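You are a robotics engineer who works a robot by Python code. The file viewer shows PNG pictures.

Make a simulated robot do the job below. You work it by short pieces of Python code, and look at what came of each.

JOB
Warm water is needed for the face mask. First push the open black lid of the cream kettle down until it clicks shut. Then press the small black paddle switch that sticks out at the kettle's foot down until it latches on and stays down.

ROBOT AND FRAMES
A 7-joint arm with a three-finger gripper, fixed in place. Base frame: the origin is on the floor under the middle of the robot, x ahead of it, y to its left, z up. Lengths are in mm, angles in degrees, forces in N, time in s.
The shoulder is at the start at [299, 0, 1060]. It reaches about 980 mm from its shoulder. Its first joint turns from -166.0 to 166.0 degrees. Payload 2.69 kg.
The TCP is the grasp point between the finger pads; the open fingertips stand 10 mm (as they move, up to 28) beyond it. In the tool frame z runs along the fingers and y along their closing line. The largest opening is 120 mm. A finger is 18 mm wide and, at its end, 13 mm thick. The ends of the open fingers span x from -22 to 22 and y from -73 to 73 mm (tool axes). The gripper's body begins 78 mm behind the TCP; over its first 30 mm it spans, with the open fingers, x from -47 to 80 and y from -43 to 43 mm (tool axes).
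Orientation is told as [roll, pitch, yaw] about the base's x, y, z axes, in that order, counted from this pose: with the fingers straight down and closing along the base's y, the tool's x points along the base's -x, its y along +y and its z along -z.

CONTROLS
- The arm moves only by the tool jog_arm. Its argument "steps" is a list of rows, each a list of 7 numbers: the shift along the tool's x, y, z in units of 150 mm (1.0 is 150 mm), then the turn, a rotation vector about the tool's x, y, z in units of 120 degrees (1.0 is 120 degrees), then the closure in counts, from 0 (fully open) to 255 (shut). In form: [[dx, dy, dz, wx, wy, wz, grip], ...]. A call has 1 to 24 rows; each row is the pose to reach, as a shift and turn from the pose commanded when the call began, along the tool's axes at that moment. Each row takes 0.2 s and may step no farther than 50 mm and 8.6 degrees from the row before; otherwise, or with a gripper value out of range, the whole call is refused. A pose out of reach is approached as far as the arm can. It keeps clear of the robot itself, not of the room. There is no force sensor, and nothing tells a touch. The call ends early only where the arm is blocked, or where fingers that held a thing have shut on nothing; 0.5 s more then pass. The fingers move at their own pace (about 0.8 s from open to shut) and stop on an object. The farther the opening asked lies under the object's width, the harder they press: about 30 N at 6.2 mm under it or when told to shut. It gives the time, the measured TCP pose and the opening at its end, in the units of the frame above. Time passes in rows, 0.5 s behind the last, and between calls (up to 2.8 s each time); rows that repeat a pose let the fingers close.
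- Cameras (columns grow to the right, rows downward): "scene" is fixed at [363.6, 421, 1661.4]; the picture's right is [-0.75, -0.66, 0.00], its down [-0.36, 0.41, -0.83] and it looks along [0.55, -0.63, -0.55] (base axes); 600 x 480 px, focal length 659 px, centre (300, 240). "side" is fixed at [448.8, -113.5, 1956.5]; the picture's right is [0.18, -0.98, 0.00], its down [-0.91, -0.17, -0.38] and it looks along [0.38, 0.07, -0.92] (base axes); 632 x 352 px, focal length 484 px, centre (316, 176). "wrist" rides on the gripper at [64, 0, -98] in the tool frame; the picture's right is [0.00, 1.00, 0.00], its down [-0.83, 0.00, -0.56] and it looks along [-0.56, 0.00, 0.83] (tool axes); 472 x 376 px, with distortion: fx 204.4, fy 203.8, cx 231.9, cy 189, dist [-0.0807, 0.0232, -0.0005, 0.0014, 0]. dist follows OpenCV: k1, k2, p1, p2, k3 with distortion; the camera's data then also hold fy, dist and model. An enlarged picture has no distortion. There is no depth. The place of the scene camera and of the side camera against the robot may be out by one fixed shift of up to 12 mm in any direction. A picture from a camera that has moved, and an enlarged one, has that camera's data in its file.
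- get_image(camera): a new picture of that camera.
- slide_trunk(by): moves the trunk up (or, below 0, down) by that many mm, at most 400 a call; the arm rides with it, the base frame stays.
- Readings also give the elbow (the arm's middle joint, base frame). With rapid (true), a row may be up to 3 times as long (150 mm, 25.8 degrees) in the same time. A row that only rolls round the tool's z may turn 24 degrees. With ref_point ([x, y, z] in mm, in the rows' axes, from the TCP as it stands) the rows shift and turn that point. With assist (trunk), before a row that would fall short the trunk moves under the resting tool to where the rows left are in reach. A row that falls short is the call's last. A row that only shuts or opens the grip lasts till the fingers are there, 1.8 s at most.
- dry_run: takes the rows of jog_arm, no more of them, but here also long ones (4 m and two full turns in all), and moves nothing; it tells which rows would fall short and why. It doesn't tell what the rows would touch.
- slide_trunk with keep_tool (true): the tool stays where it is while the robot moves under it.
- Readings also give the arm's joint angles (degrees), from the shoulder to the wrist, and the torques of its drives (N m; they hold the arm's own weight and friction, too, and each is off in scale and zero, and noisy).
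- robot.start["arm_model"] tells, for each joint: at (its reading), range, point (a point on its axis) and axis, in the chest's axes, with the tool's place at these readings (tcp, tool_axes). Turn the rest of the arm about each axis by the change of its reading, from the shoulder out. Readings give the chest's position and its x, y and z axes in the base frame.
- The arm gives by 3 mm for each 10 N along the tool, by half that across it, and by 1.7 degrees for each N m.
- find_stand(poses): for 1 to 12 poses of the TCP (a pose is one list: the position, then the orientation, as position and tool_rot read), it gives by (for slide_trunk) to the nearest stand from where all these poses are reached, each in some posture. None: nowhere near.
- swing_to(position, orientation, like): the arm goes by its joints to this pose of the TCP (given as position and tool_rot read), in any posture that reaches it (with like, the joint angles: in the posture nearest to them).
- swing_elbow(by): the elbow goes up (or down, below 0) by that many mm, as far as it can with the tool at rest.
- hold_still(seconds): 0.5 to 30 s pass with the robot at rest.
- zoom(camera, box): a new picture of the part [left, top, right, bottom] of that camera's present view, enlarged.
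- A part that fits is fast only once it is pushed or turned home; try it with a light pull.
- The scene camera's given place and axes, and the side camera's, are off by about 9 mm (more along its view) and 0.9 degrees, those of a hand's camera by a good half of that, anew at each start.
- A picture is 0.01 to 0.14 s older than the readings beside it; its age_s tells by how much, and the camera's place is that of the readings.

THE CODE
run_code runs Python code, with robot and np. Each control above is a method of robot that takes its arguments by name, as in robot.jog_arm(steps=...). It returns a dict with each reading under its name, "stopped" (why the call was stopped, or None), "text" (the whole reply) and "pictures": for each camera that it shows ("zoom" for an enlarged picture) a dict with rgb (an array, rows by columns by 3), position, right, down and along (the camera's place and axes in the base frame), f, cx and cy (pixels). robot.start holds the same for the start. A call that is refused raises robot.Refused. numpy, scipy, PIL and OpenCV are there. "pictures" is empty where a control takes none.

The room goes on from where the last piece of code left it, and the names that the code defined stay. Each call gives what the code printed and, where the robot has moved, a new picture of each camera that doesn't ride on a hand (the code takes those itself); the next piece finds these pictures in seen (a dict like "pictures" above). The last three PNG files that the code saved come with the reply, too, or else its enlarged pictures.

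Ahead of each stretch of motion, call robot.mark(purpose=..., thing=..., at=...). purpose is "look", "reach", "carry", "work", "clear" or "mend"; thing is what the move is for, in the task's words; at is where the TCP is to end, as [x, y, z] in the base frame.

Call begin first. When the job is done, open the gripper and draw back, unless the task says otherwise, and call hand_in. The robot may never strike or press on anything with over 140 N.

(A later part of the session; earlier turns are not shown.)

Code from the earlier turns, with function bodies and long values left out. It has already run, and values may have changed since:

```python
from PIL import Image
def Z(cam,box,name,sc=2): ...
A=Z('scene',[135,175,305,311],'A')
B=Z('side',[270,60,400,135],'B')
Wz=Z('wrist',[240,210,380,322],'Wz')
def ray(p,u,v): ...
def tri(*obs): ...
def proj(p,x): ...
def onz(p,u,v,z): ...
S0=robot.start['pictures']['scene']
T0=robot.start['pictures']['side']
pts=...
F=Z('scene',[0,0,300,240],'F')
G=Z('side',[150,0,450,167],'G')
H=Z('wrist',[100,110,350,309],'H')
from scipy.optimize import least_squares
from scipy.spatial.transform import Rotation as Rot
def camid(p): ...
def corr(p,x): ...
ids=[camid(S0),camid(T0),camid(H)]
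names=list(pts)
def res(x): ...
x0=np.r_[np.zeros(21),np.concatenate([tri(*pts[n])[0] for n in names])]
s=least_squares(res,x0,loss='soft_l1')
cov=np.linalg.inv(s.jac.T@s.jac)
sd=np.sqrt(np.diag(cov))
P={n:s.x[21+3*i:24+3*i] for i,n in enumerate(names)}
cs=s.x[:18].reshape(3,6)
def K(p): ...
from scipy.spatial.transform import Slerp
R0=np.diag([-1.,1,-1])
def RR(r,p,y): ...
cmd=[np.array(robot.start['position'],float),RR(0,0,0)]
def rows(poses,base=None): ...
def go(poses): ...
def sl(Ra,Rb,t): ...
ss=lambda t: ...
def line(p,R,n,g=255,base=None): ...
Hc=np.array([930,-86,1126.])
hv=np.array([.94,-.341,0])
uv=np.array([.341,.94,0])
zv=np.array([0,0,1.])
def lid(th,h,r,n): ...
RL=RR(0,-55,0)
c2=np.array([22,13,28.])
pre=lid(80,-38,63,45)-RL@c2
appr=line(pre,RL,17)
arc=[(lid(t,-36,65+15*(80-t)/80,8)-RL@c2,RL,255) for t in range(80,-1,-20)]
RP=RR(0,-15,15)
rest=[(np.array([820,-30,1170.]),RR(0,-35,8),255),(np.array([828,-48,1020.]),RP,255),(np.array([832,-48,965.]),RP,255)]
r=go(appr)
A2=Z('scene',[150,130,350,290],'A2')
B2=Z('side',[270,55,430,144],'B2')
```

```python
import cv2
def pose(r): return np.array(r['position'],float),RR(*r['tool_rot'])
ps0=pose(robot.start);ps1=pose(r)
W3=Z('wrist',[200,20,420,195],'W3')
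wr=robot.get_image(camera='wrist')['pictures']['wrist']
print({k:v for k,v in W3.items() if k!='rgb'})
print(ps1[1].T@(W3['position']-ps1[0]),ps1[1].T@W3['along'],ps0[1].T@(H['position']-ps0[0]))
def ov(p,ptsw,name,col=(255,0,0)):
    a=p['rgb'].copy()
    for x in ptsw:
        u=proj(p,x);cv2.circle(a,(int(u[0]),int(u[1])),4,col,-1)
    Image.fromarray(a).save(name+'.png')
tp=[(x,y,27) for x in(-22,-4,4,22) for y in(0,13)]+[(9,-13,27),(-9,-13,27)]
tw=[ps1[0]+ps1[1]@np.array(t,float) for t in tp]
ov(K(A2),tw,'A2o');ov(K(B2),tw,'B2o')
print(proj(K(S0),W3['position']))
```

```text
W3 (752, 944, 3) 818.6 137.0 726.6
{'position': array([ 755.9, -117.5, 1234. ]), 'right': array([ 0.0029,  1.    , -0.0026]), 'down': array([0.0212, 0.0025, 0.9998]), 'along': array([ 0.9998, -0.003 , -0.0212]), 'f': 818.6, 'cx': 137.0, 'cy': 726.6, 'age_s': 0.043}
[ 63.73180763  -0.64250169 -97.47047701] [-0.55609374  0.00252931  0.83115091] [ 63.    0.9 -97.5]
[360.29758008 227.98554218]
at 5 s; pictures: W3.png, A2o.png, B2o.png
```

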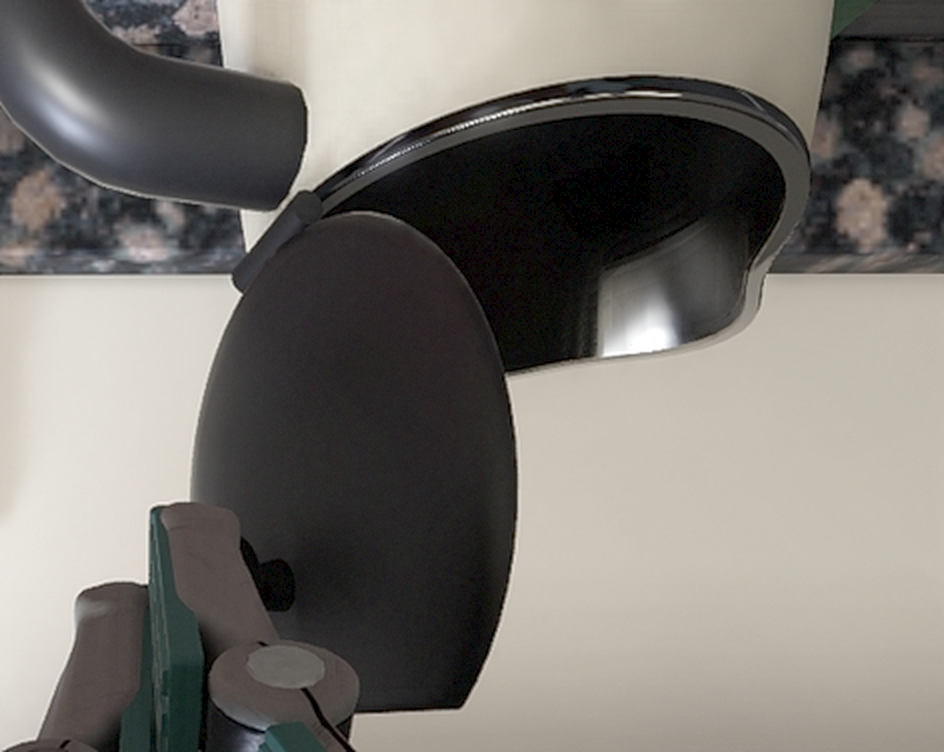

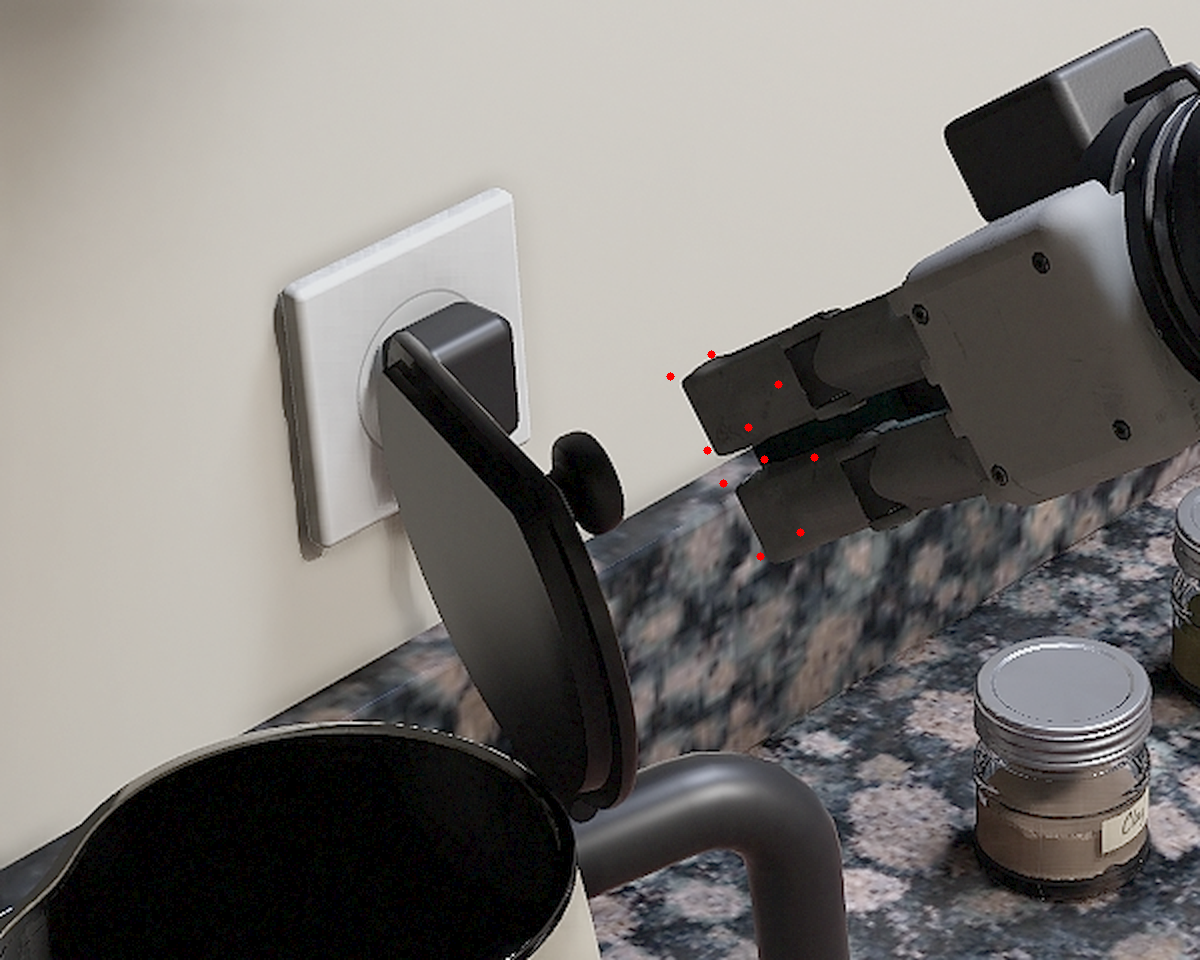

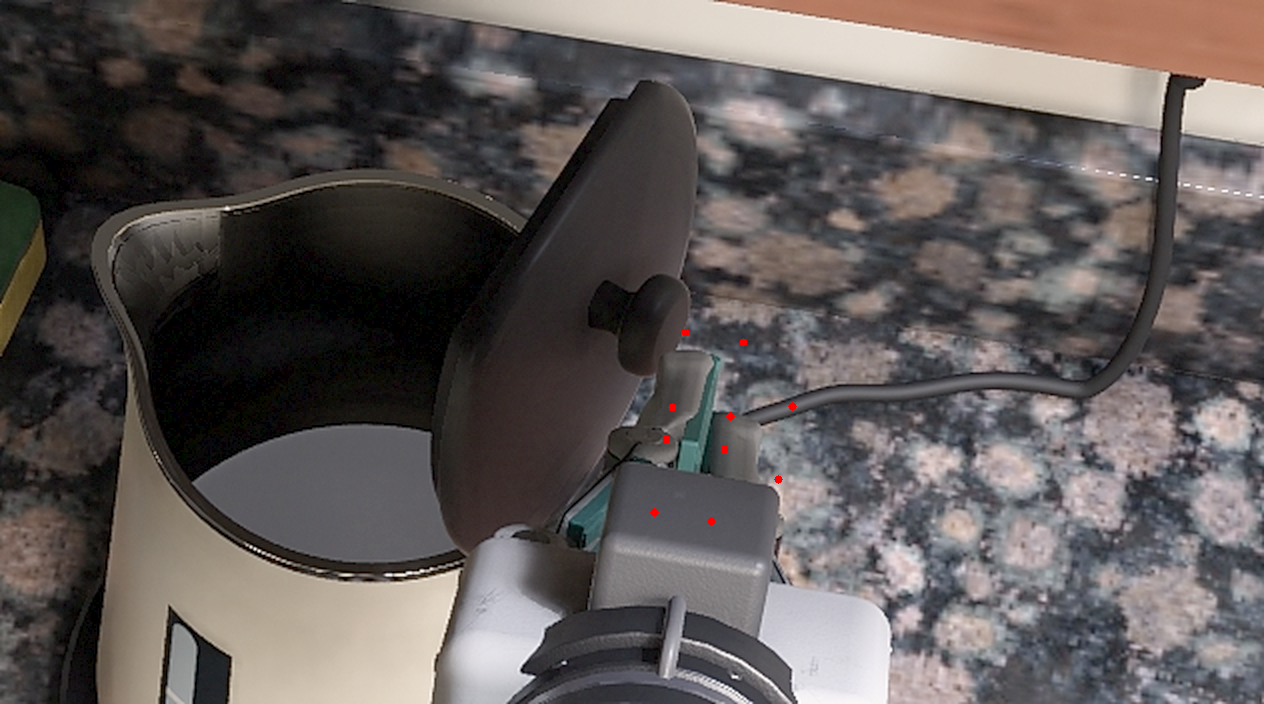

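```python
pts['hn'].append((W3,309,204))
pts['hf']=[(B,757,468),(W3,243,279)]
pts['kb']=[(B,738,316),(Wz,387,655),(W3,283,585)]
pts['lcn'].append((W3,455,707))
toolobs=[(ps1,(-22,13),A2,682,381),(ps1,(-4,13),A2,718,456),(ps1,(4,13),A2,735,490),(ps1,(22,13),A2,773,564),
 (ps1,(-22,13),B2,664,349),(ps1,(-22,0),B2,721,358),(ps1,(-9,-13),B2,764,421),
 (ps1,(22,13),W3,236,503),(ps1,(22,0),W3,153,505),(ps1,(9,-13),W3,77,584)]
def corrw(p,x,y=np.zeros(6)):
    Rc=np.c_[p['right'],p['down'],p['along']]
    return corr(p,np.r_[Rc@x[:3],Rc@x[3:]]+y)
def BA():
    global cs,P,wid,tipz
    names=list(pts)
    wid=[]
    for n in names:
        for p,u,v in pts[n]:
            if camid(p) not in ids[:2] and camid(p) not in wid: wid.append(camid(p))
    nc=3+len(wid)
    def KK(p,cs):
        c=camid(p)
        if c in ids[:2]: return corr(p,cs[ids.index(c)])
        return corrw(p,cs[2],cs[3+wid.index(c)]) if c in wid else corrw(p,cs[2])
    def res(x):
        cs=x[:6*nc].reshape(nc,6);sh=x[6*nc:6*nc+3];tz=x[6*nc+3];Pp=x[6*nc+4:].reshape(-1,3);r=[]
        for i,n in enumerate(names):
            for p,u,v in pts[n]:
                q=KK(p,cs);d=(Pp[i]-q['position'])@q['along']
                r+=list((proj(q,Pp[i])-[u,v])/p['f']*d/(1.5 if p['f']<800 and d>400 else 0.7))
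        for ps,t,p,u,v in toolobs:
            q=KK(p,cs);X=ps[0]+ps[1]@np.array([t[0],t[1],27+tz]);d=(X-q['position'])@q['along']
            r+=list((proj(q,X)-[u,v])/p['f']*d/1.0)
        r+=list((cs[0,:3]-sh)/6)+list((cs[1,:3]-sh)/6)+list(sh/5)+list(cs[2,:3]/3)+[tz/1.5]
        r+=list(cs[0,3:]/.52)+list(cs[1,3:]/.52)+list(cs[2,3:]/.3)
        for c in cs[3:]: r+=list(c[:3]/.5)+list(c[3:]/.12)
        return np.array(r)
    x0=np.r_[np.zeros(6*nc+4),np.concatenate([tri(*pts[n])[0] for n in names])]
    s=least_squares(res,x0,loss='soft_l1')
    cs=s.x[:6*nc].reshape(nc,6);tipz=27+s.x[6*nc+3]
    sd=np.sqrt(np.diag(np.linalg.inv(s.jac.T@s.jac)));o=6*nc+4
    P={n:s.x[o+3*i:o+3+3*i] for i,n in enumerate(names)}
    print(cs.round(2),tipz,s.cost)
    for i,n in enumerate(names):print(n,P[n].round(1),sd[o+3*i:o+3+3*i].round(1))
    return lambda p:KK(p,cs)
K=BA()
zr=P['spout'][2]
rim=[onz(K(B),u,v,zr) for u,v in [(450,155),(560,175),(630,213),(450,637),(560,623),(300,595),(215,510)]]+[onz(K(A),u,v,zr) for u,v in [(500,533),(650,552),(760,620),(776,715),(645,848),(450,892)]]
rim=np.array(rim)
f=least_squares(lambda c:np.linalg.norm(rim[:,:2]-c[:2],axis=1)-c[2],[950,-27,60]);print(f.x,f.fun.round(1))
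kc=f.x
```

```text
[[ 6.72  1.31 -4.63  0.72 -0.64 -0.05]
 [ 3.5  -1.02  0.25 -0.37 -0.19 -0.4 ]
 [-2.01 -0.14  0.59 -0.02 -0.12  0.1 ]
 [ 0.03 -0.11  0.05 -0.   -0.   -0.03]
 [ 0.04  0.06 -0.06 -0.01 -0.    0.  ]] 26.033278361311908 17.653790501014736
p_ol [833.1 -40.7 947.3] [2.2 1.6 2.6]
p_or [837.7 -62.3 946.1] [2.2 1.5 2.5]
p_il [858.8 -36.2 947.8] [2.3 1.6 2.5]
p_ir [863.5 -58.1 945.8] [2.3 1.5 2.5]
s_l [880.4 -39.4 946.8] [2.4 1.5 2.5]
s_r [882.1 -48.  946.2] [2.4 1.5 2.5]
gauge [ 8.860e+02 -5.000e-01  9.584e+02] [2.4 1.5 2.4]
knob [ 933.8 -100.9 1199.3] [1.7 0.7 1.3]
spout [ 985.9   46.1 1118.8] [2.3 1.1 1.9]
hn [ 924.2  -84.4 1122.3] [2.  0.8 1.7]
lcn [ 903.3  -62.8 1226.5] [1.6 0.7 1.2]
lcf [ 980.   -89.4 1225.9] [2.  0.9 1.6]
mug [ 721.8    8.4 1004.8] [2.5 2.  4. ]
purple [ 756.3 -282.5  923.8] [2.6 2.  4.2]
j1 [1018.  -374.9  964.5] [3.9 2.1 3.8]
j3 [1018.5 -616.7  962.8] [4.9 3.7 5.1]
red [ 615.  -552.4  918.5] [2.9 3.8 5.9]
cab1 [ 820.4   88.9 1473.1] [2.5 1.5 1.9]
cab2 [ 820.7   19.  1472.5] [2.4 1.5 1.7]
j2 [1035.5 -496.6  962.5] [4.4 2.7 4.3]
hf [ 948.8  -95.5 1123.5] [2.4 0.8 2.2]
kb [ 937.1  -88.3 1198.5] [1.9 0.7 1.3]
[958.74085734 -30.90608023  59.24038477] [ 0.9 -0.2 -1.1  0.2  0.3  1.   0.8  0.2  0.1  0.5 -0.5 -0.7 -1.5]
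at 5 s; pictures: none, as the robot has not moved
```

```python
Hc=np.array([936.5,-90,1123.]);uv=np.array([.35,.9368,0]);hv=np.array([.9368,-.35,0])
c2=np.array([21.5,11,25.5])
def box(x,y,z): return np.array([(a,b,c) for a in np.linspace(*x,7) for b in np.linspace(*y,5) for c in np.linspace(*z,7)])
FP=np.r_[box((4,22),(0,13),(0,26)),box((-22,-4),(0,13),(0,26)),box((-9,9),(-13,0),(0,26))]
def inlid(X,th):
    t=np.radians(th);d=X-Hc;u=d@uv
    return np.c_[d@hv,u*np.cos(t)+d[:,2]*np.sin(t),-u*np.sin(t)+d[:,2]*np.cos(t)]
now=inlid((cmd[0]+RL@c2)[None],0)[0];rad=np.hypot(now[1],now[2]);th0=np.degrees(np.arctan2(now[2],now[1])-np.arcsin(8/rad));r0=np.sqrt(rad**2-64)
print(now,th0,r0)
N=18;arc=[]
for i in range(1,N+1):
    s_=ss(i/N);th=th0+(-3-th0)*s_
    p=lid(th,now[0]+(-37-now[0])*min(1,s_*4),r0+(80-r0)*s_,8)-RL@c2
    arc.append((p,RL,255))
    L=inlid(p+FP@RL.T,np.clip(th,0,80))
    rr=np.hypot(L[:,0],L[:,1]-74)
    dk=np.hypot(np.maximum(rr-7.5,0),L[:,2]-24.2)-4.8
    print(round(th,1),p.round(1),dk.min().round(1))
print(robot.dry_run(steps=rows(arc))['text'])
```

```text
[-46.11800113 -34.75530562  74.70057355] 109.37859477273943 82.00065217369216
108.4 [ 873.3 -116.3 1230.5] 28.8
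105.5 [ 875.5 -113.1 1232. ] 27.5
101.1 [ 879.  -107.9 1234. ] 25.7
95.2 [ 883.7 -100.9 1235.9] 23.1
88.2 [ 889.3  -92.3 1237.1] 19.1
80.2 [ 895.4  -82.5 1236.9] 14.0
71.6 [ 899.6  -71.1 1234.9] 12.5
62.5 [ 903.9  -59.6 1230.9] 11.1
53.2 [ 908.   -48.6 1224.9] 9.7
43.9 [ 911.7  -38.6 1217. ] 8.6
34.8 [ 914.9  -30.2 1207.8] 7.6
26.1 [ 917.3  -23.6 1197.9] 7.0
18.2 [ 919.1  -18.9 1187.9] 6.4
11.2 [ 920.3  -15.8 1178.6] 6.2
5.3 [ 921.   -14.  1170.6] 6.0
0.9 [ 921.3  -13.2 1164.4] 6.0
-2.0 [ 921.4  -12.9 1160.4] 4.3
-3.0 [ 921.4  -12.8 1159. ] 3.5
every row is in reach
at 5 s; pictures: scene, side
```

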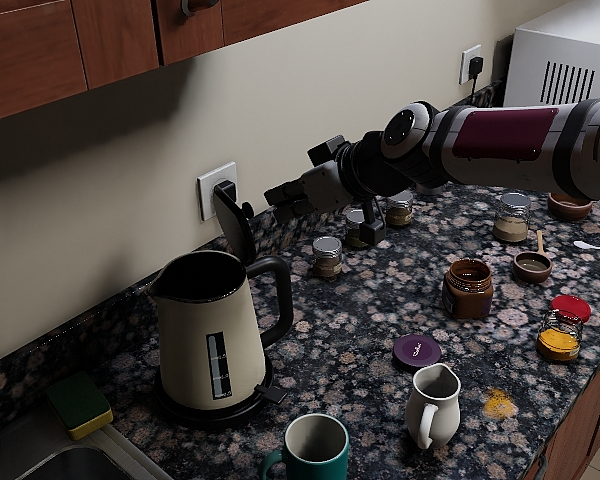

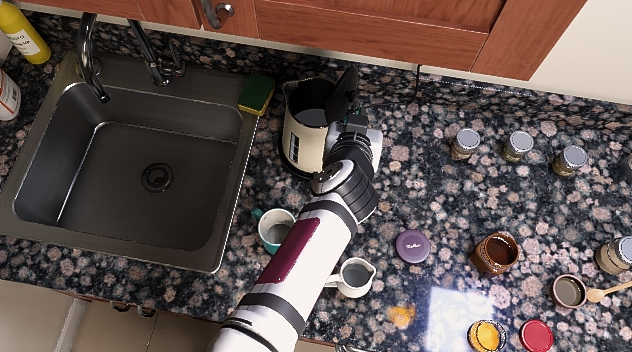

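```python
robot.mark(purpose='work',thing='black lid of the cream kettle',at=arc[-1][0].round(1).tolist())
r1=r
r=go(arc);r2=r
A3=Z('scene',[135,200,285,320],'A3')
B3=Z('side',[262,60,402,138],'B3')
W4=Z('wrist',[120,60,340,235],'W4')
```

```text
clock: 8.4
position: [920.4, -12.5, 1161.6]
tool_rot: [0.2, -55.3, -0.4]
finger_gap: 0.1
joint angles: [0.7, 10.1, -1.1, 110.1, 16.4, 4.8, -17.0]
joint torques: [0.56, -12.88, 0.48, -7.13, 0.09, -0.27, 0.0]
elbow: [405.8, -2.9, 1442.0]
joints allow a turn about the tool's z of: [240.0, -240.0]
trunk travel left (down, up): [-357.0, 229.0]
chest position: [300.6, -0.8, 1059.8]
chest axes: [[1.0, 0.0, -0.0008], [0.0, 1.0, -0.0002], [0.0008, 0.0002, 1.0]] 
stopped None
A3 (960, 1200, 3) 5275.2 1320.0 320.0
B3 (704, 1264, 3) 4364.4 487.6 1047.0
W4 (752, 944, 3) 835.4 482.2 557.2
at 8 s; pictures: scene, side, A3.png, B3.png, W4.png
```

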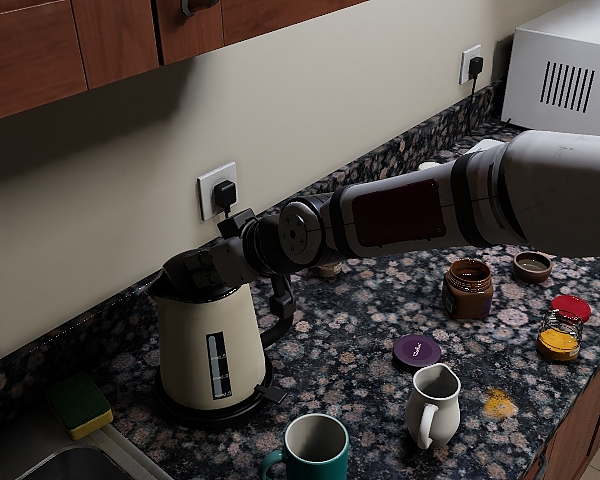

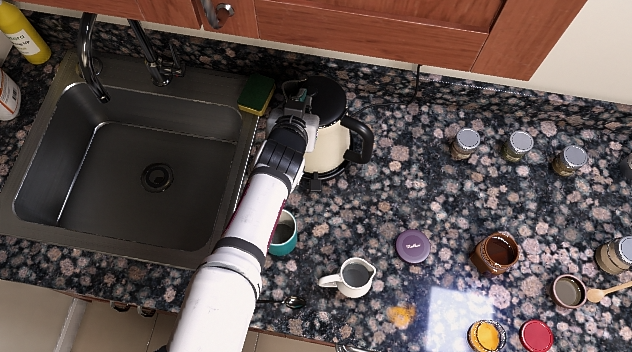

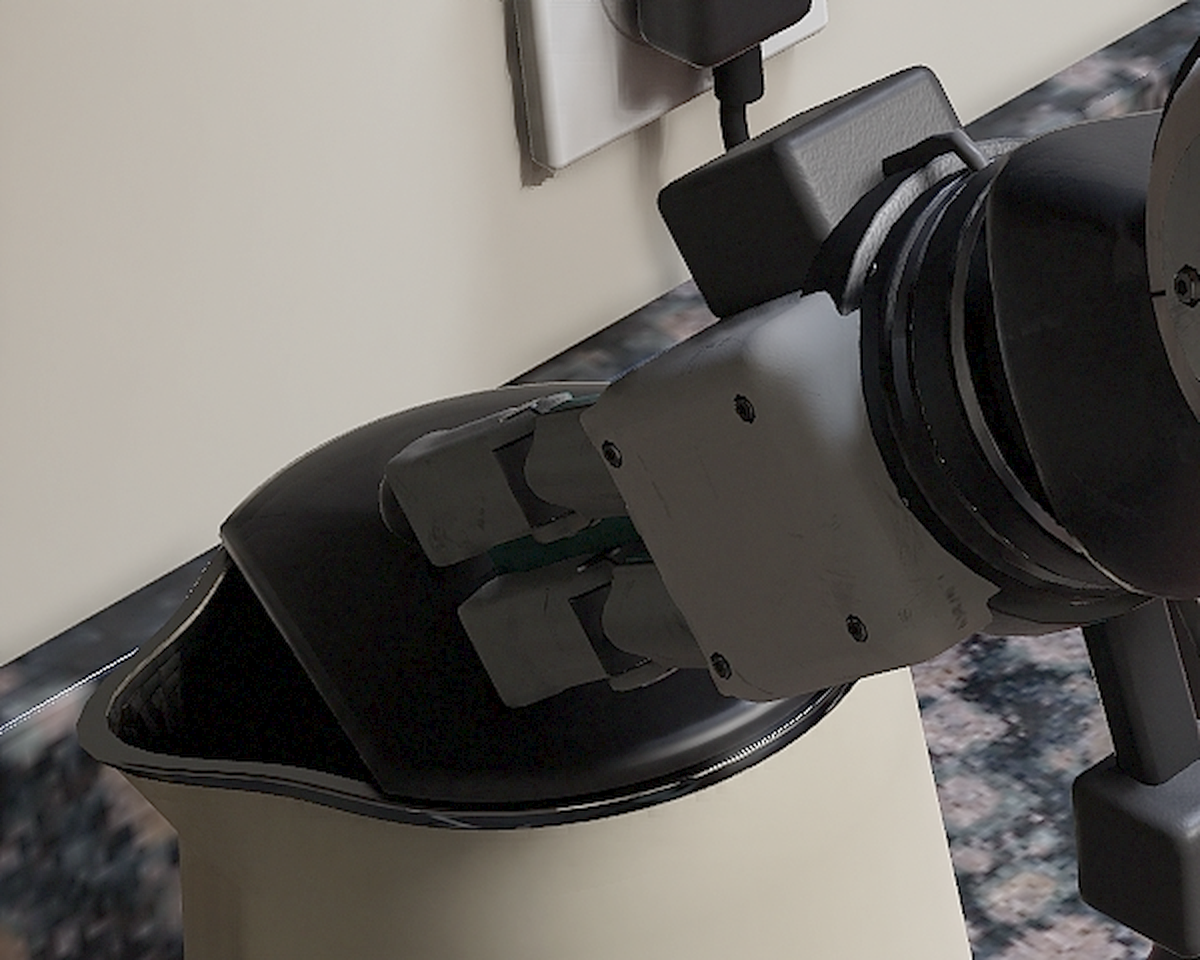

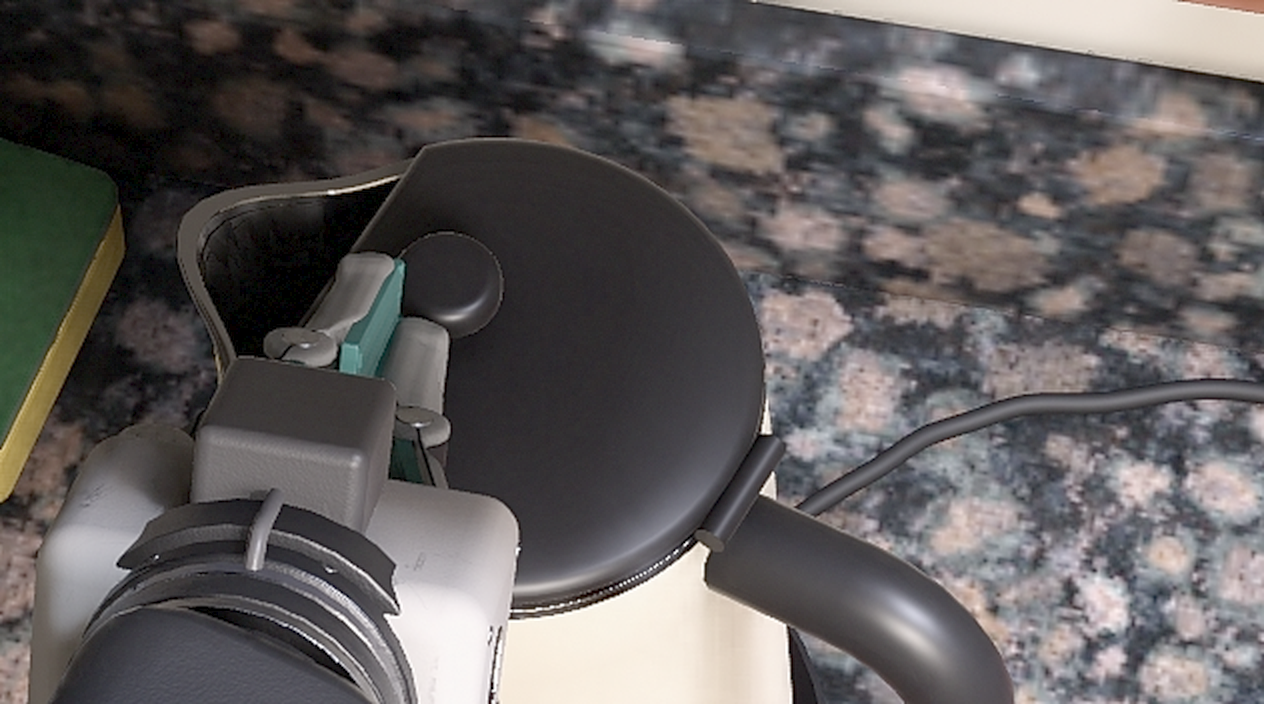

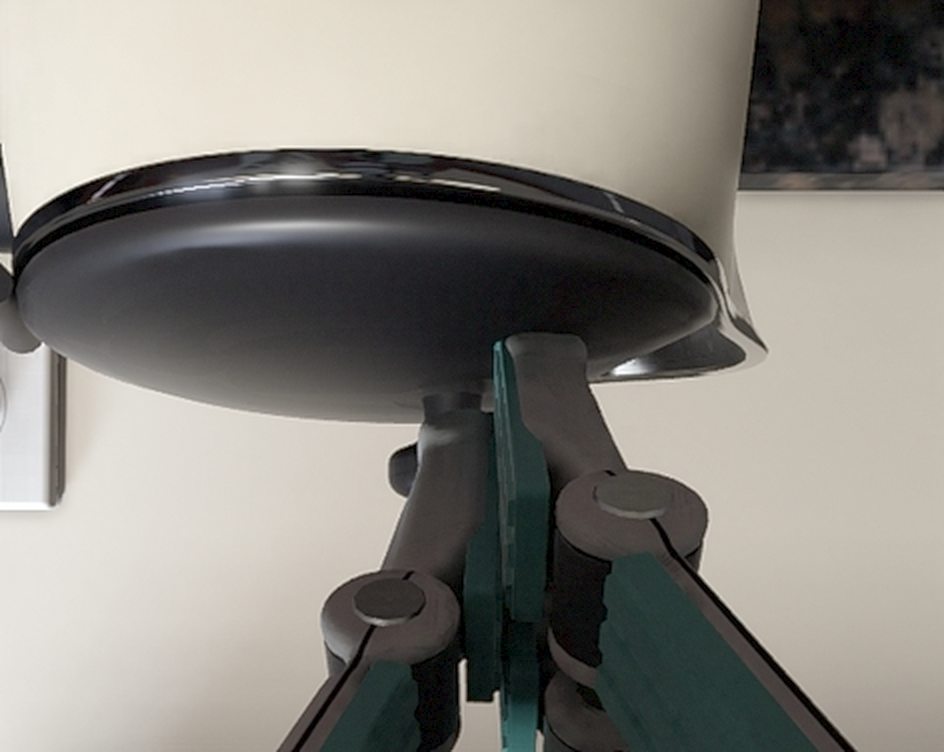

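```python
x,e=tri((K(A3),225,527),(K(B3),424,150));print(x,e,inlid(x[None],0))
print(inlid(np.array([P['lcf'],P['lcn'],P['kb'],P['knob']]),80))
print('spout',tri((K(A3),81,738),(K(B3),184,219),(K(W4),768,353)))
W5=Z('wrist',[230,80,310,144],'W5')
W6=Z('wrist',[105,80,185,144],'W6')
A4=Z('scene',[140,245,220,309],'A4')
```

```text
[1010.7   -4.9 1124.6] [0.1, 0.1] [[ 39.72556 105.69168   1.6    ]]
[[ 4.05203446e+01  1.04071698e+02  2.31216854e+00]
 [-4.05660632e+01  1.04377775e+02  4.35699616e+00]
 [-6.09853392e-02  7.46301835e+01  1.13652275e+01]
 [ 1.26868508e+00  7.32252638e+01  2.42462844e+01]]
spout (array([ 986. ,   46.2, 1119.4]), [1.5, 0.5, 1.9])
W5 (752, 944, 3) 2284.0 33.4 1259.0
W6 (752, 944, 3) 2220.6 1454.6 1247.0
A4 (960, 1200, 3) 9891.0 2400.0 -75.0
at 8 s; pictures: W5.png, W6.png, A4.png
```

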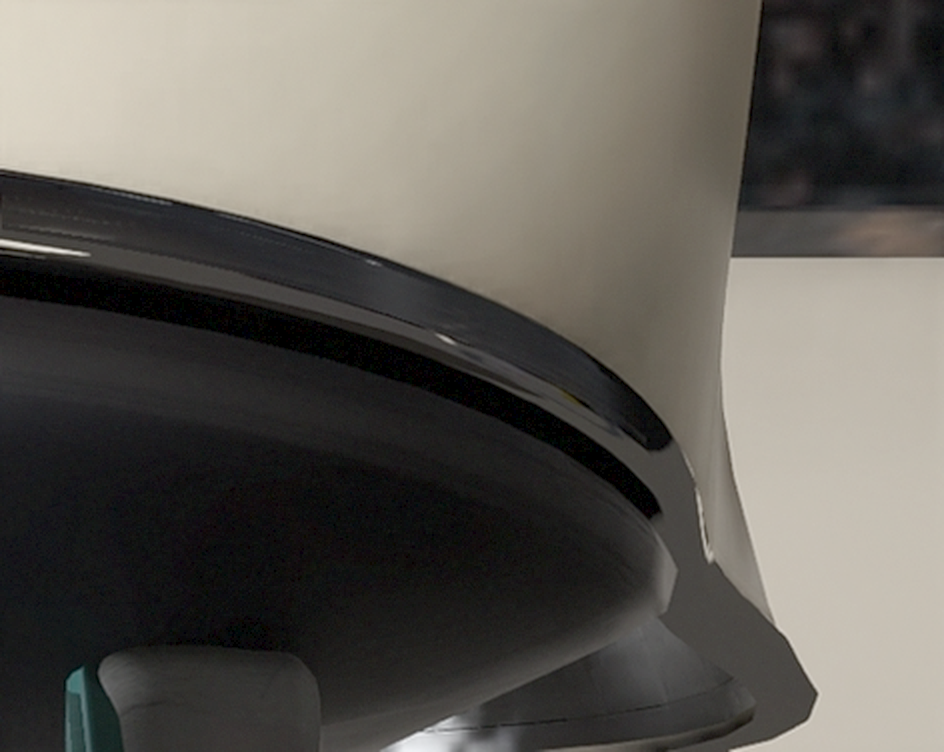

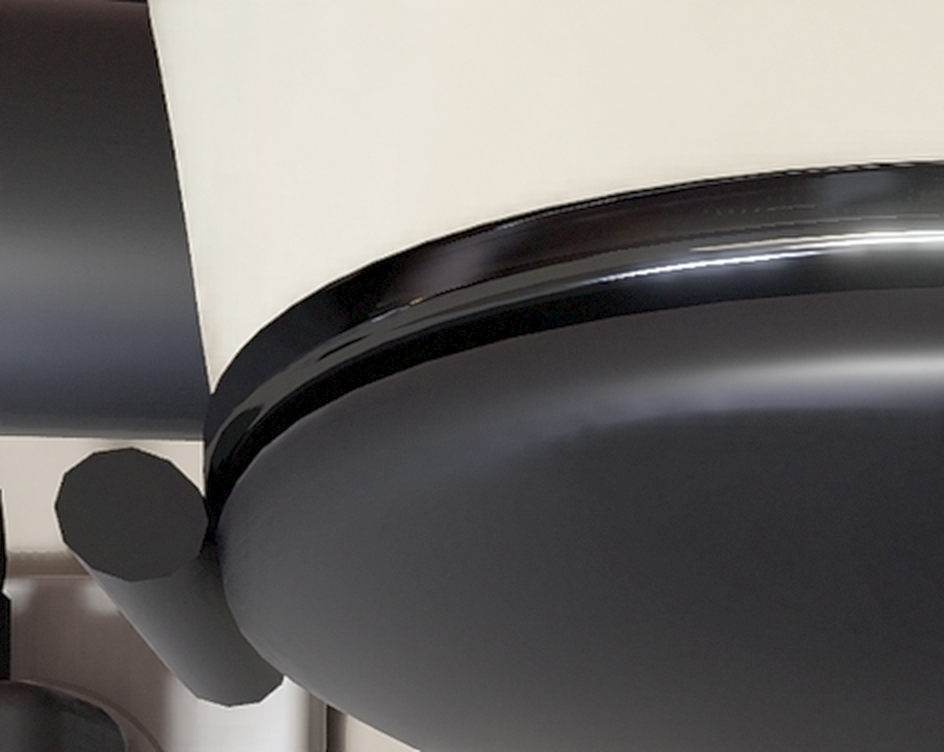

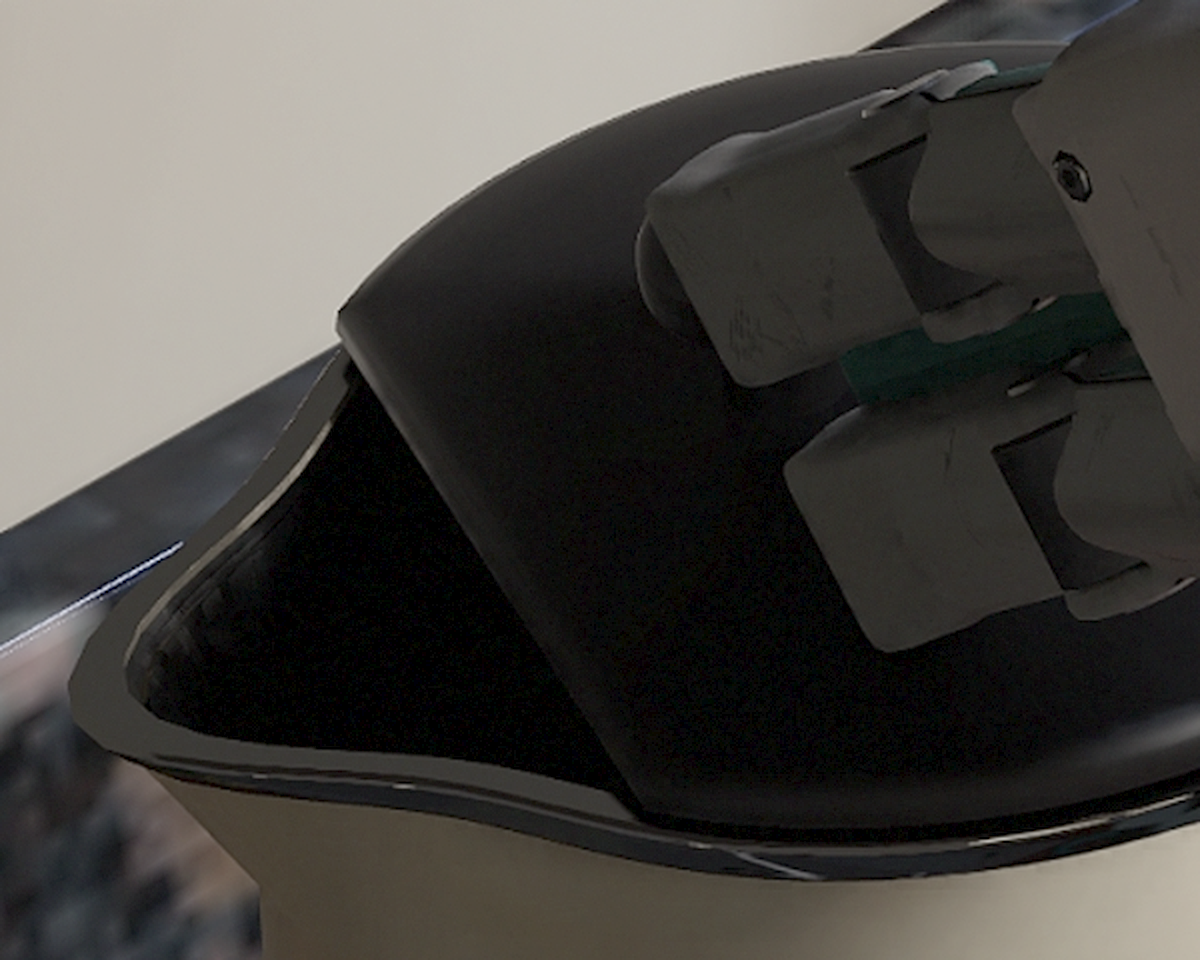

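```python
pc=(P['p_ol']+P['p_or']+P['p_il']+P['p_ir'])/4
din=(P['p_il']+P['p_ir']-P['p_ol']-P['p_or']);din[2]=0;din/=np.linalg.norm(din)
print(pc,din)
a=np.radians(22);tz=din*np.sin(a)-zv*np.cos(a);ty=din*np.cos(a)+zv*np.sin(a)
RP=np.c_[np.cross(ty,tz),ty,tz]
c4=np.array([0,-11,26.])
pp=pc-din*3+zv*24-RP@c4
HP=np.r_[FP,box((-22,22),(-25,25),(-15,3)),box((-22,22),(-40,40),(-60,-40)),box((-32,32),(-43,43),(-110,-50)),box((-55,85),(-22,22),(-130,-78)),box((-45,45),(-45,45),(-270,-110))]
def clr(p,R):
    X=p+HP@R.T
    rr=np.hypot(X[:,0]-kc[0],X[:,1]-kc[1]);rk=np.interp(X[:,2],[946,1119],[79,61])
    dk=np.hypot(np.maximum(rr-rk,0),np.maximum(X[:,2]-1130,0)).min()
    dn=(np.linalg.norm(X-lid(0,0,74,24),axis=1)-12).min()
    dm=np.hypot(np.maximum(np.hypot(X[:,0]-722,X[:,1]-8)-44,0),np.maximum(X[:,2]-1008,0)).min()
    dh=(np.hypot(np.hypot(X[:,0]-917,X[:,1]+143),np.maximum(X[:,2]-1105,0))-14).min()
    return np.round([dk,dn,dm,dh])
from math import comb
cp=[cmd[0],cmd[0]+[-25,0,55],np.array([815,-35,1200.]),np.array([815,-55,1100.]),pp+[-8,-1,50],pp]
N=20;tr=[]
for i in range(1,N+1):
    t=ss(i/N);n=len(cp)-1
    p=sum(comb(n,k)*t**k*(1-t)**(n-k)*cp[k] for k in range(n+1))
    R=sl(RL,RP,ss(np.clip((i-2)/(N-2),0,1)))
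    st=np.degrees(Rot.from_matrix((tr[-1][1] if tr else RL).T@R).magnitude())
    tr.append((p,R,255));print(p.round(),round(st,1),clr(p,R))
print(robot.dry_run(steps=rows(tr))['text'])
```

```text
[848.27885443 -49.34310565 946.74487313] [0.98616486 0.1657675  0.        ]
[ 920.  -13. 1161.] 0.0 [  0.   5. 135.  97.]
[ 917.  -13. 1166.] 0.0 [  3.  10. 139.  99.]
[ 912.  -14. 1173.] 0.8 [ 10.  18. 145. 102.]
[ 904.  -15. 1180.] 2.2 [ 17.  29. 152. 106.]
[ 893.  -17. 1185.] 3.5 [ 22.  40. 157. 110.]
[ 880.  -21. 1186.] 4.6 [ 26.  51. 159. 112.]
[ 866.  -25. 1182.] 5.5 [ 32.  58. 159. 110.]
[ 854.  -30. 1173.] 6.2 [ 35.  65. 155. 104.]
[ 843.  -35. 1158.] 6.7 [ 32.  73. 146.  98.]
[ 836.  -40. 1140.] 7.1 [ 28.  82. 126.  92.]
[ 831.  -44. 1119.] 7.3 [ 32.  93. 106.  87.]
[ 830.  -47. 1097.] 7.3 [ 33. 100.  88.  85.]
[ 831.  -49. 1076.] 7.1 [ 32. 103.  73.  83.]
[ 834.  -50. 1056.] 6.7 [ 30. 102.  63.  80.]
[ 837.  -50. 1040.] 6.2 [ 27. 104.  56.  78.]
[ 840.  -50. 1026.] 5.5 [ 24. 108.  47.  74.]
[ 843.  -50. 1014.] 4.6 [ 21. 110.  40.  70.]
[ 845.  -50. 1006.] 3.5 [ 19. 111.  37.  68.]
[ 845.  -50. 1001.] 2.2 [ 18. 111.  35.  66.]
[846. -50. 999.] 0.8 [ 17. 111.  34.  65.]
every row is in reach
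at 8 s; pictures: scene, side
```

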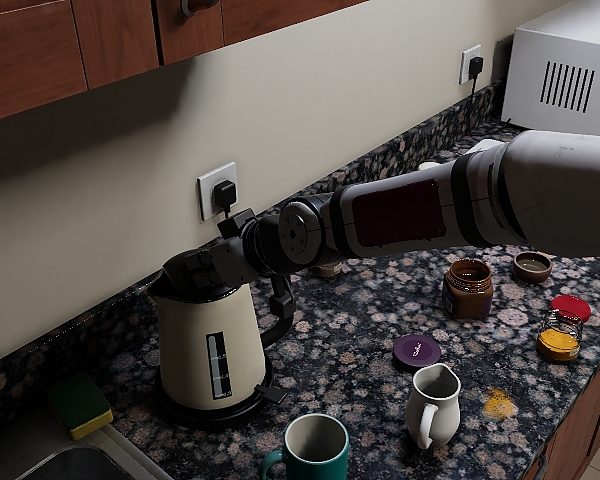

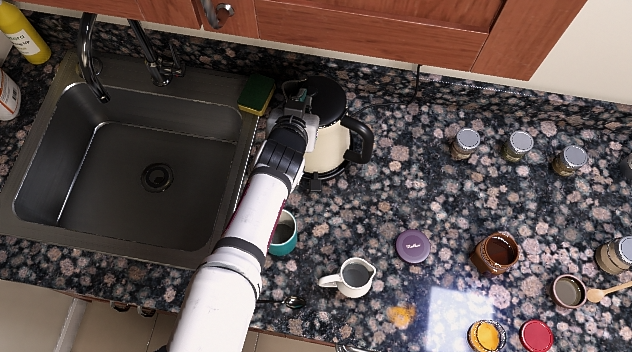

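```python
robot.mark(purpose='reach',thing="black paddle switch at the kettle's foot",at=pp.round(1).tolist())
r=go(tr);r3=r
A5=Z('scene',[135,200,285,320],'A5')
C2=Z('scene',[210,335,335,435],'C2')
W7=Z('wrist',[120,40,340,215],'W7')
```

```text
clock: 12.7
position: [844.4, -50.6, 1000.5]
tool_rot: [21.8, -0.1, -80.3]
finger_gap: 0.1
joint angles: [-7.1, 21.1, -18.5, 110.0, 26.2, 31.5, 51.0]
joint torques: [0.35, -17.37, -1.11, -8.47, 0.27, -0.39, 0.02]
elbow: [474.4, 8.2, 1411.7]
joints allow a turn about the tool's z of: [150.0, -300.0]
trunk travel left (down, up): [-357.0, 229.0]
chest position: [300.9, -0.9, 1059.7]
chest axes: [[1.0, 0.0, -0.0011], [0.0, 1.0, -0.0001], [0.0011, 0.0001, 1.0]] 
stopped None
A5 (960, 1200, 3) 5275.2 1320.0 320.0
C2 (960, 1200, 3) 6330.2 864.0 -912.0
W7 (752, 944, 3) 829.6 482.0 642.8
at 13 s; pictures: scene, side, A5.png, C2.png, W7.png
```

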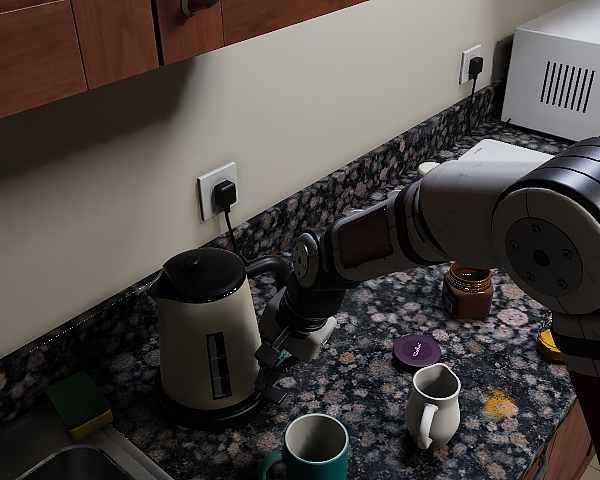

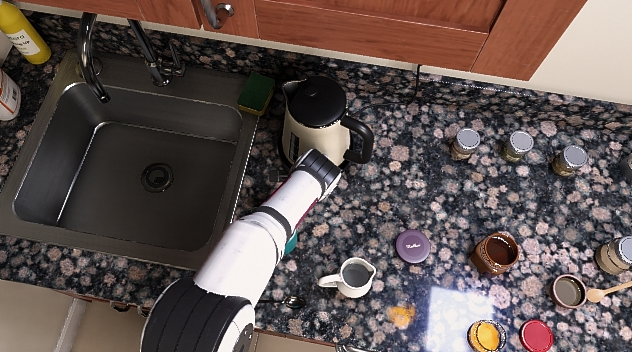

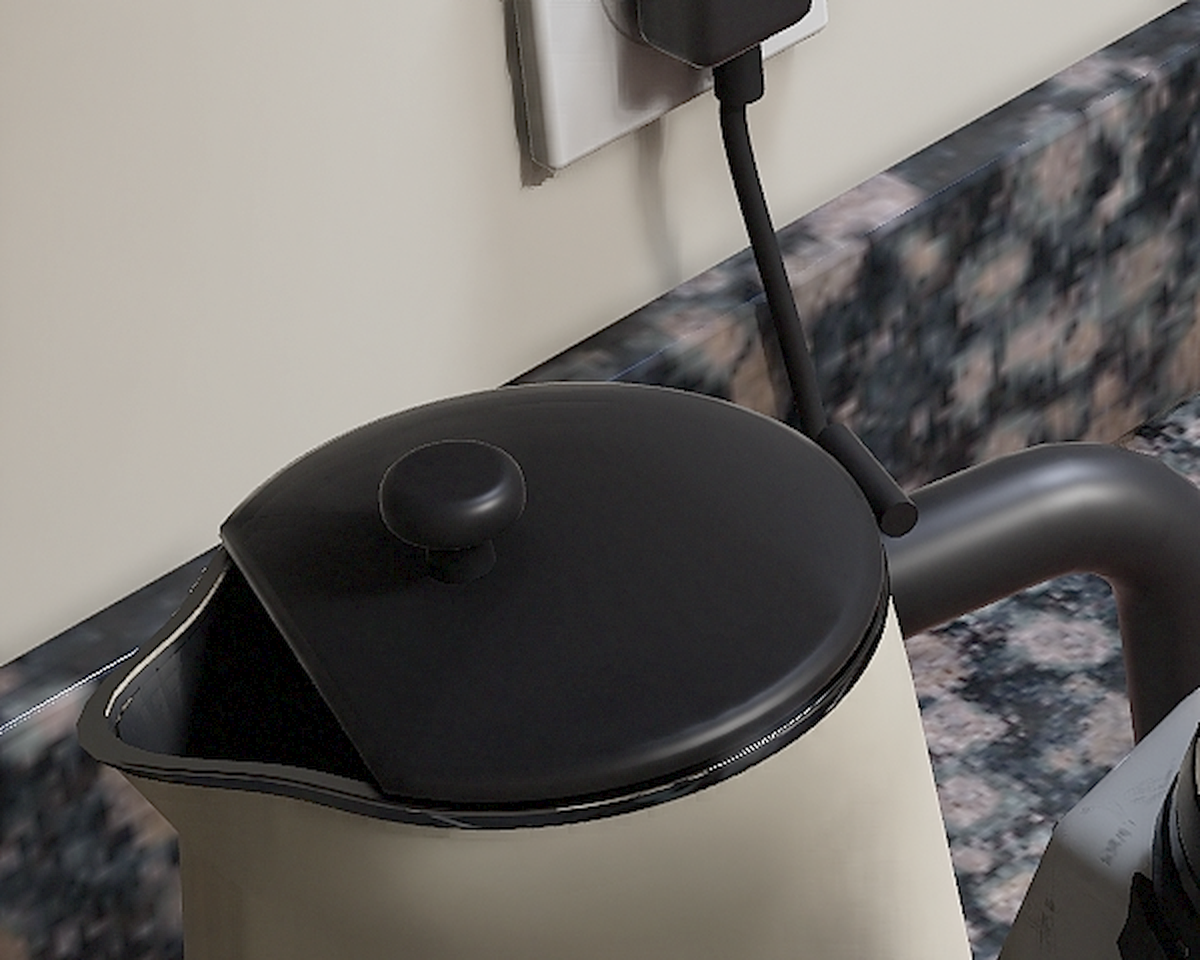

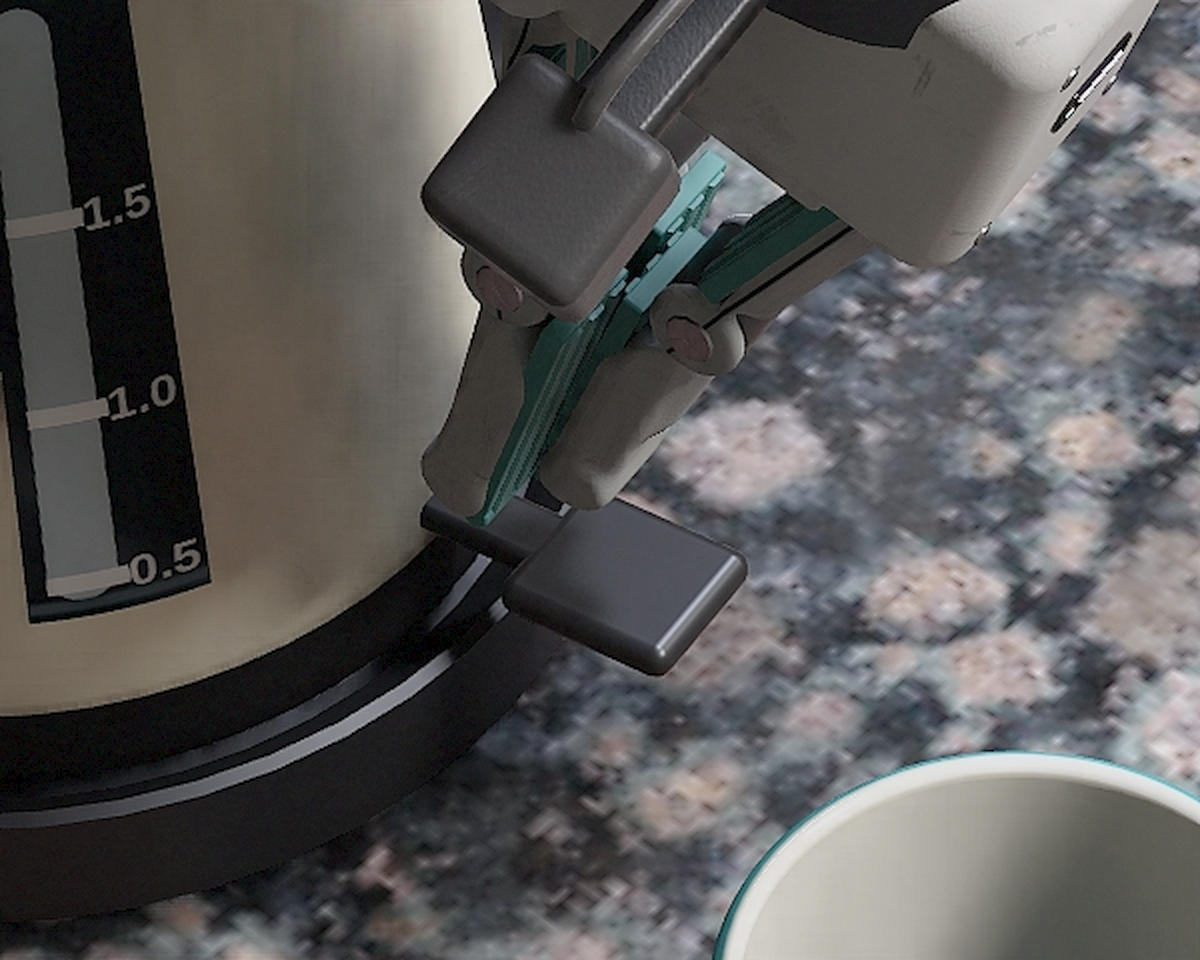

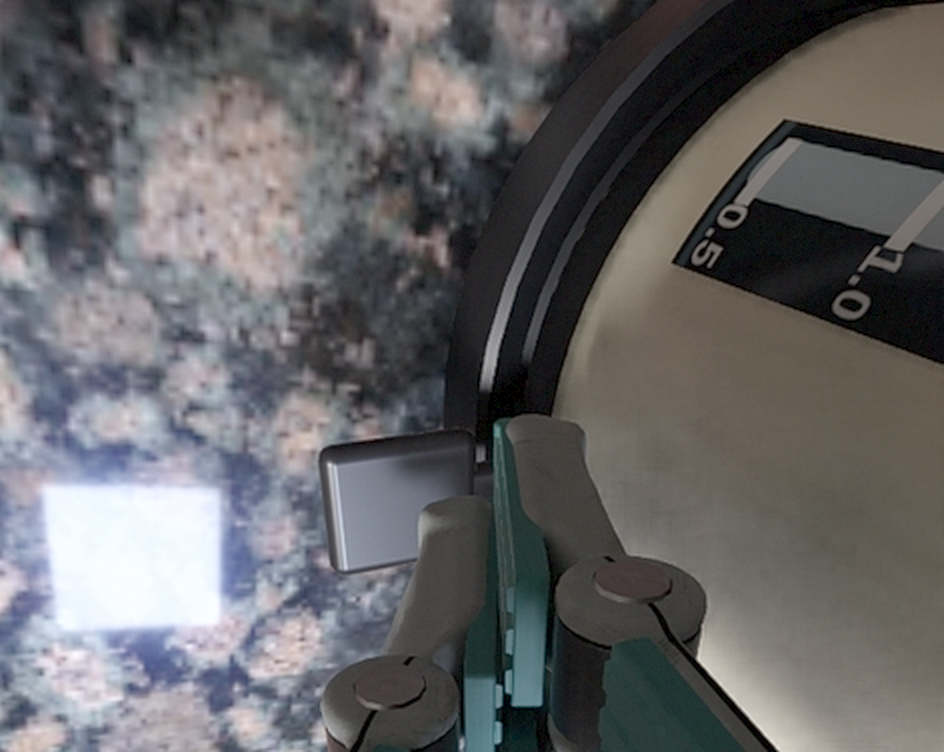

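```python
ps3=pose(r3)
pts['p_ol'].append((W7,333,462));pts['p_or'].append((W7,344,566));pts['p_il'].append((W7,467,449));pts['gauge'].append((W7,672,263))
toolobs+=[(ps3,(22,0),C2,485,527),(ps3,(9,-13),C2,602,513)]
K=BA()
pc=(P['p_ol']+P['p_or']+P['p_il']+P['p_ir'])/4
print(pc,'tip',ps3[0]+ps3[1]@c4,'cmd tip',cmd[0]+RP@c4)
print(robot.start['position'],r1['position'],pre,r3['position'],pp)
print(W7['position']-(pp+RP@np.array([64,0,-98])),W3['position']-(pre+RL@np.array([64,0,-98])))
```

```text
[[ 1.091e+01  1.430e+00 -8.180e+00  2.900e-01 -3.800e-01 -2.000e-02]
 [ 7.240e+00  2.830e+00 -3.100e-01 -7.300e-01  1.000e-02 -3.300e-01]
 [-1.950e+00 -2.100e-01  5.500e-01 -8.000e-02 -2.600e-01 -8.000e-02]
 [ 8.000e-02 -1.000e-01  4.000e-02 -2.000e-02 -2.000e-02 -2.000e-02]
 [-1.100e-01  4.000e-02 -4.000e-02  0.000e+00  2.000e-02  0.000e+00]
 [ 3.000e-02  1.700e-01 -5.000e-02 -1.000e-02 -0.000e+00  1.000e-02]] 25.78808023865532 21.280411141136604
p_ol [831.9 -43.  948.8] [1.1 0.9 1.8]
p_or [836.2 -64.4 947.7] [1.1 0.9 1.6]
p_il [857.  -38.7 949.8] [1.2 0.9 1.8]
p_ir [861.9 -60.4 947.6] [1.3 0.9 1.8]
s_l [878.6 -41.6 948.5] [1.4 1.  1.9]
s_r [880.4 -50.3 948. ] [1.4 0.9 1.8]
gauge [884.3  -2.8 959.8] [1.4 0.9 1.9]
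knob [ 933.2 -101.3 1199.5] [1.4 0.7 1.3]
spout [ 984.2   44.7 1118.7] [1.6 0.9 1.7]
hn [ 923.2  -85.3 1123. ] [1.5 0.7 1.4]
lcn [ 903.   -63.2 1226.5] [1.4 0.7 1.1]
lcf [ 979.4  -89.6 1225.6] [1.8 0.9 1.6]
mug [ 721.1    6.2 1006.5] [2.  1.6 3.5]
purple [ 755.4 -284.1  927.3] [2.  1.7 3.5]
j1 [1016.1 -375.6  967.6] [3.3 1.8 3.3]
j3 [1017.  -616.4  967.2] [4.5 3.2 4.4]
red [ 614.9 -552.6  924.7] [2.6 3.7 4.6]
cab1 [ 821.4   89.7 1471. ] [2.5 1.4 1.5]
cab2 [ 821.9   20.  1470.8] [2.4 1.3 1.4]
j2 [1033.8 -496.8  966.3] [3.9 2.3 3.8]
hf [ 947.7  -96.3 1124.3] [1.9 0.7 2. ]
kb [ 936.4  -88.8 1198.7] [1.6 0.7 1.2]
[846.76710344 -51.64378645 948.45902444] tip [843.85849426 -50.74253885 972.2743653 ] cmd tip [845.32035984 -49.84040814 970.74487313]
[410.4, -271.9, 1370.0] [872.3, -117.5, 1230.3] [ 872.58103319 -117.41592287 1229.93854163] [844.4, -50.6, 1000.5] [845.77325701 -49.76427926 998.97232588]
[-0.76059891  0.63529259  0.06365637] [ 0.30475908 -0.08407713  0.27669845]
at 13 s; pictures: none, as the robot has not moved
```

```python
tip=pc-din*3.5;tip[2]=948-11
pe=tip-RP@c4
robot.mark(purpose='work',thing="black paddle switch at the kettle's foot",at=pe.round(1).tolist())
r=go(line(pe,RP,7));r4=r;print(pe)
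C3=Z('scene',[210,335,335,435],'C3')
W8=Z('wrist',[120,40,340,215],'W8')
print(W8['position']-(pe+RP@np.array([64,0,-98])))
```

```text
clock: 14.3
position: [843.1, -51.5, 967.2]
tool_rot: [22.0, -0.3, -80.3]
finger_gap: 0.1
joint angles: [-4.6, 23.5, -15.8, 112.4, 29.7, 26.7, 46.9]
joint torques: [1.25, -15.86, -1.07, -6.3, 0.05, -0.13, 0.02]
elbow: [488.6, 5.5, 1405.6]
joints allow a turn about the tool's z of: [150.0, -300.0]
trunk travel left (down, up): [-357.0, 229.0]
chest position: [300.8, -0.8, 1059.8]
chest axes: [[1.0, 0.0, -0.001], [0.0, 1.0, -0.0001], [0.001, 0.0001, 1.0]] 
stopped None
[843.76842359 -52.14784381 965.22745275]
C3 (960, 1200, 3) 6330.2 864.0 -912.0
W8 (752, 944, 3) 829.6 482.0 642.8
[-0.55576549  1.01885714  2.60852951]
at 14 s; pictures: scene, side, C3.png, W8.png
```

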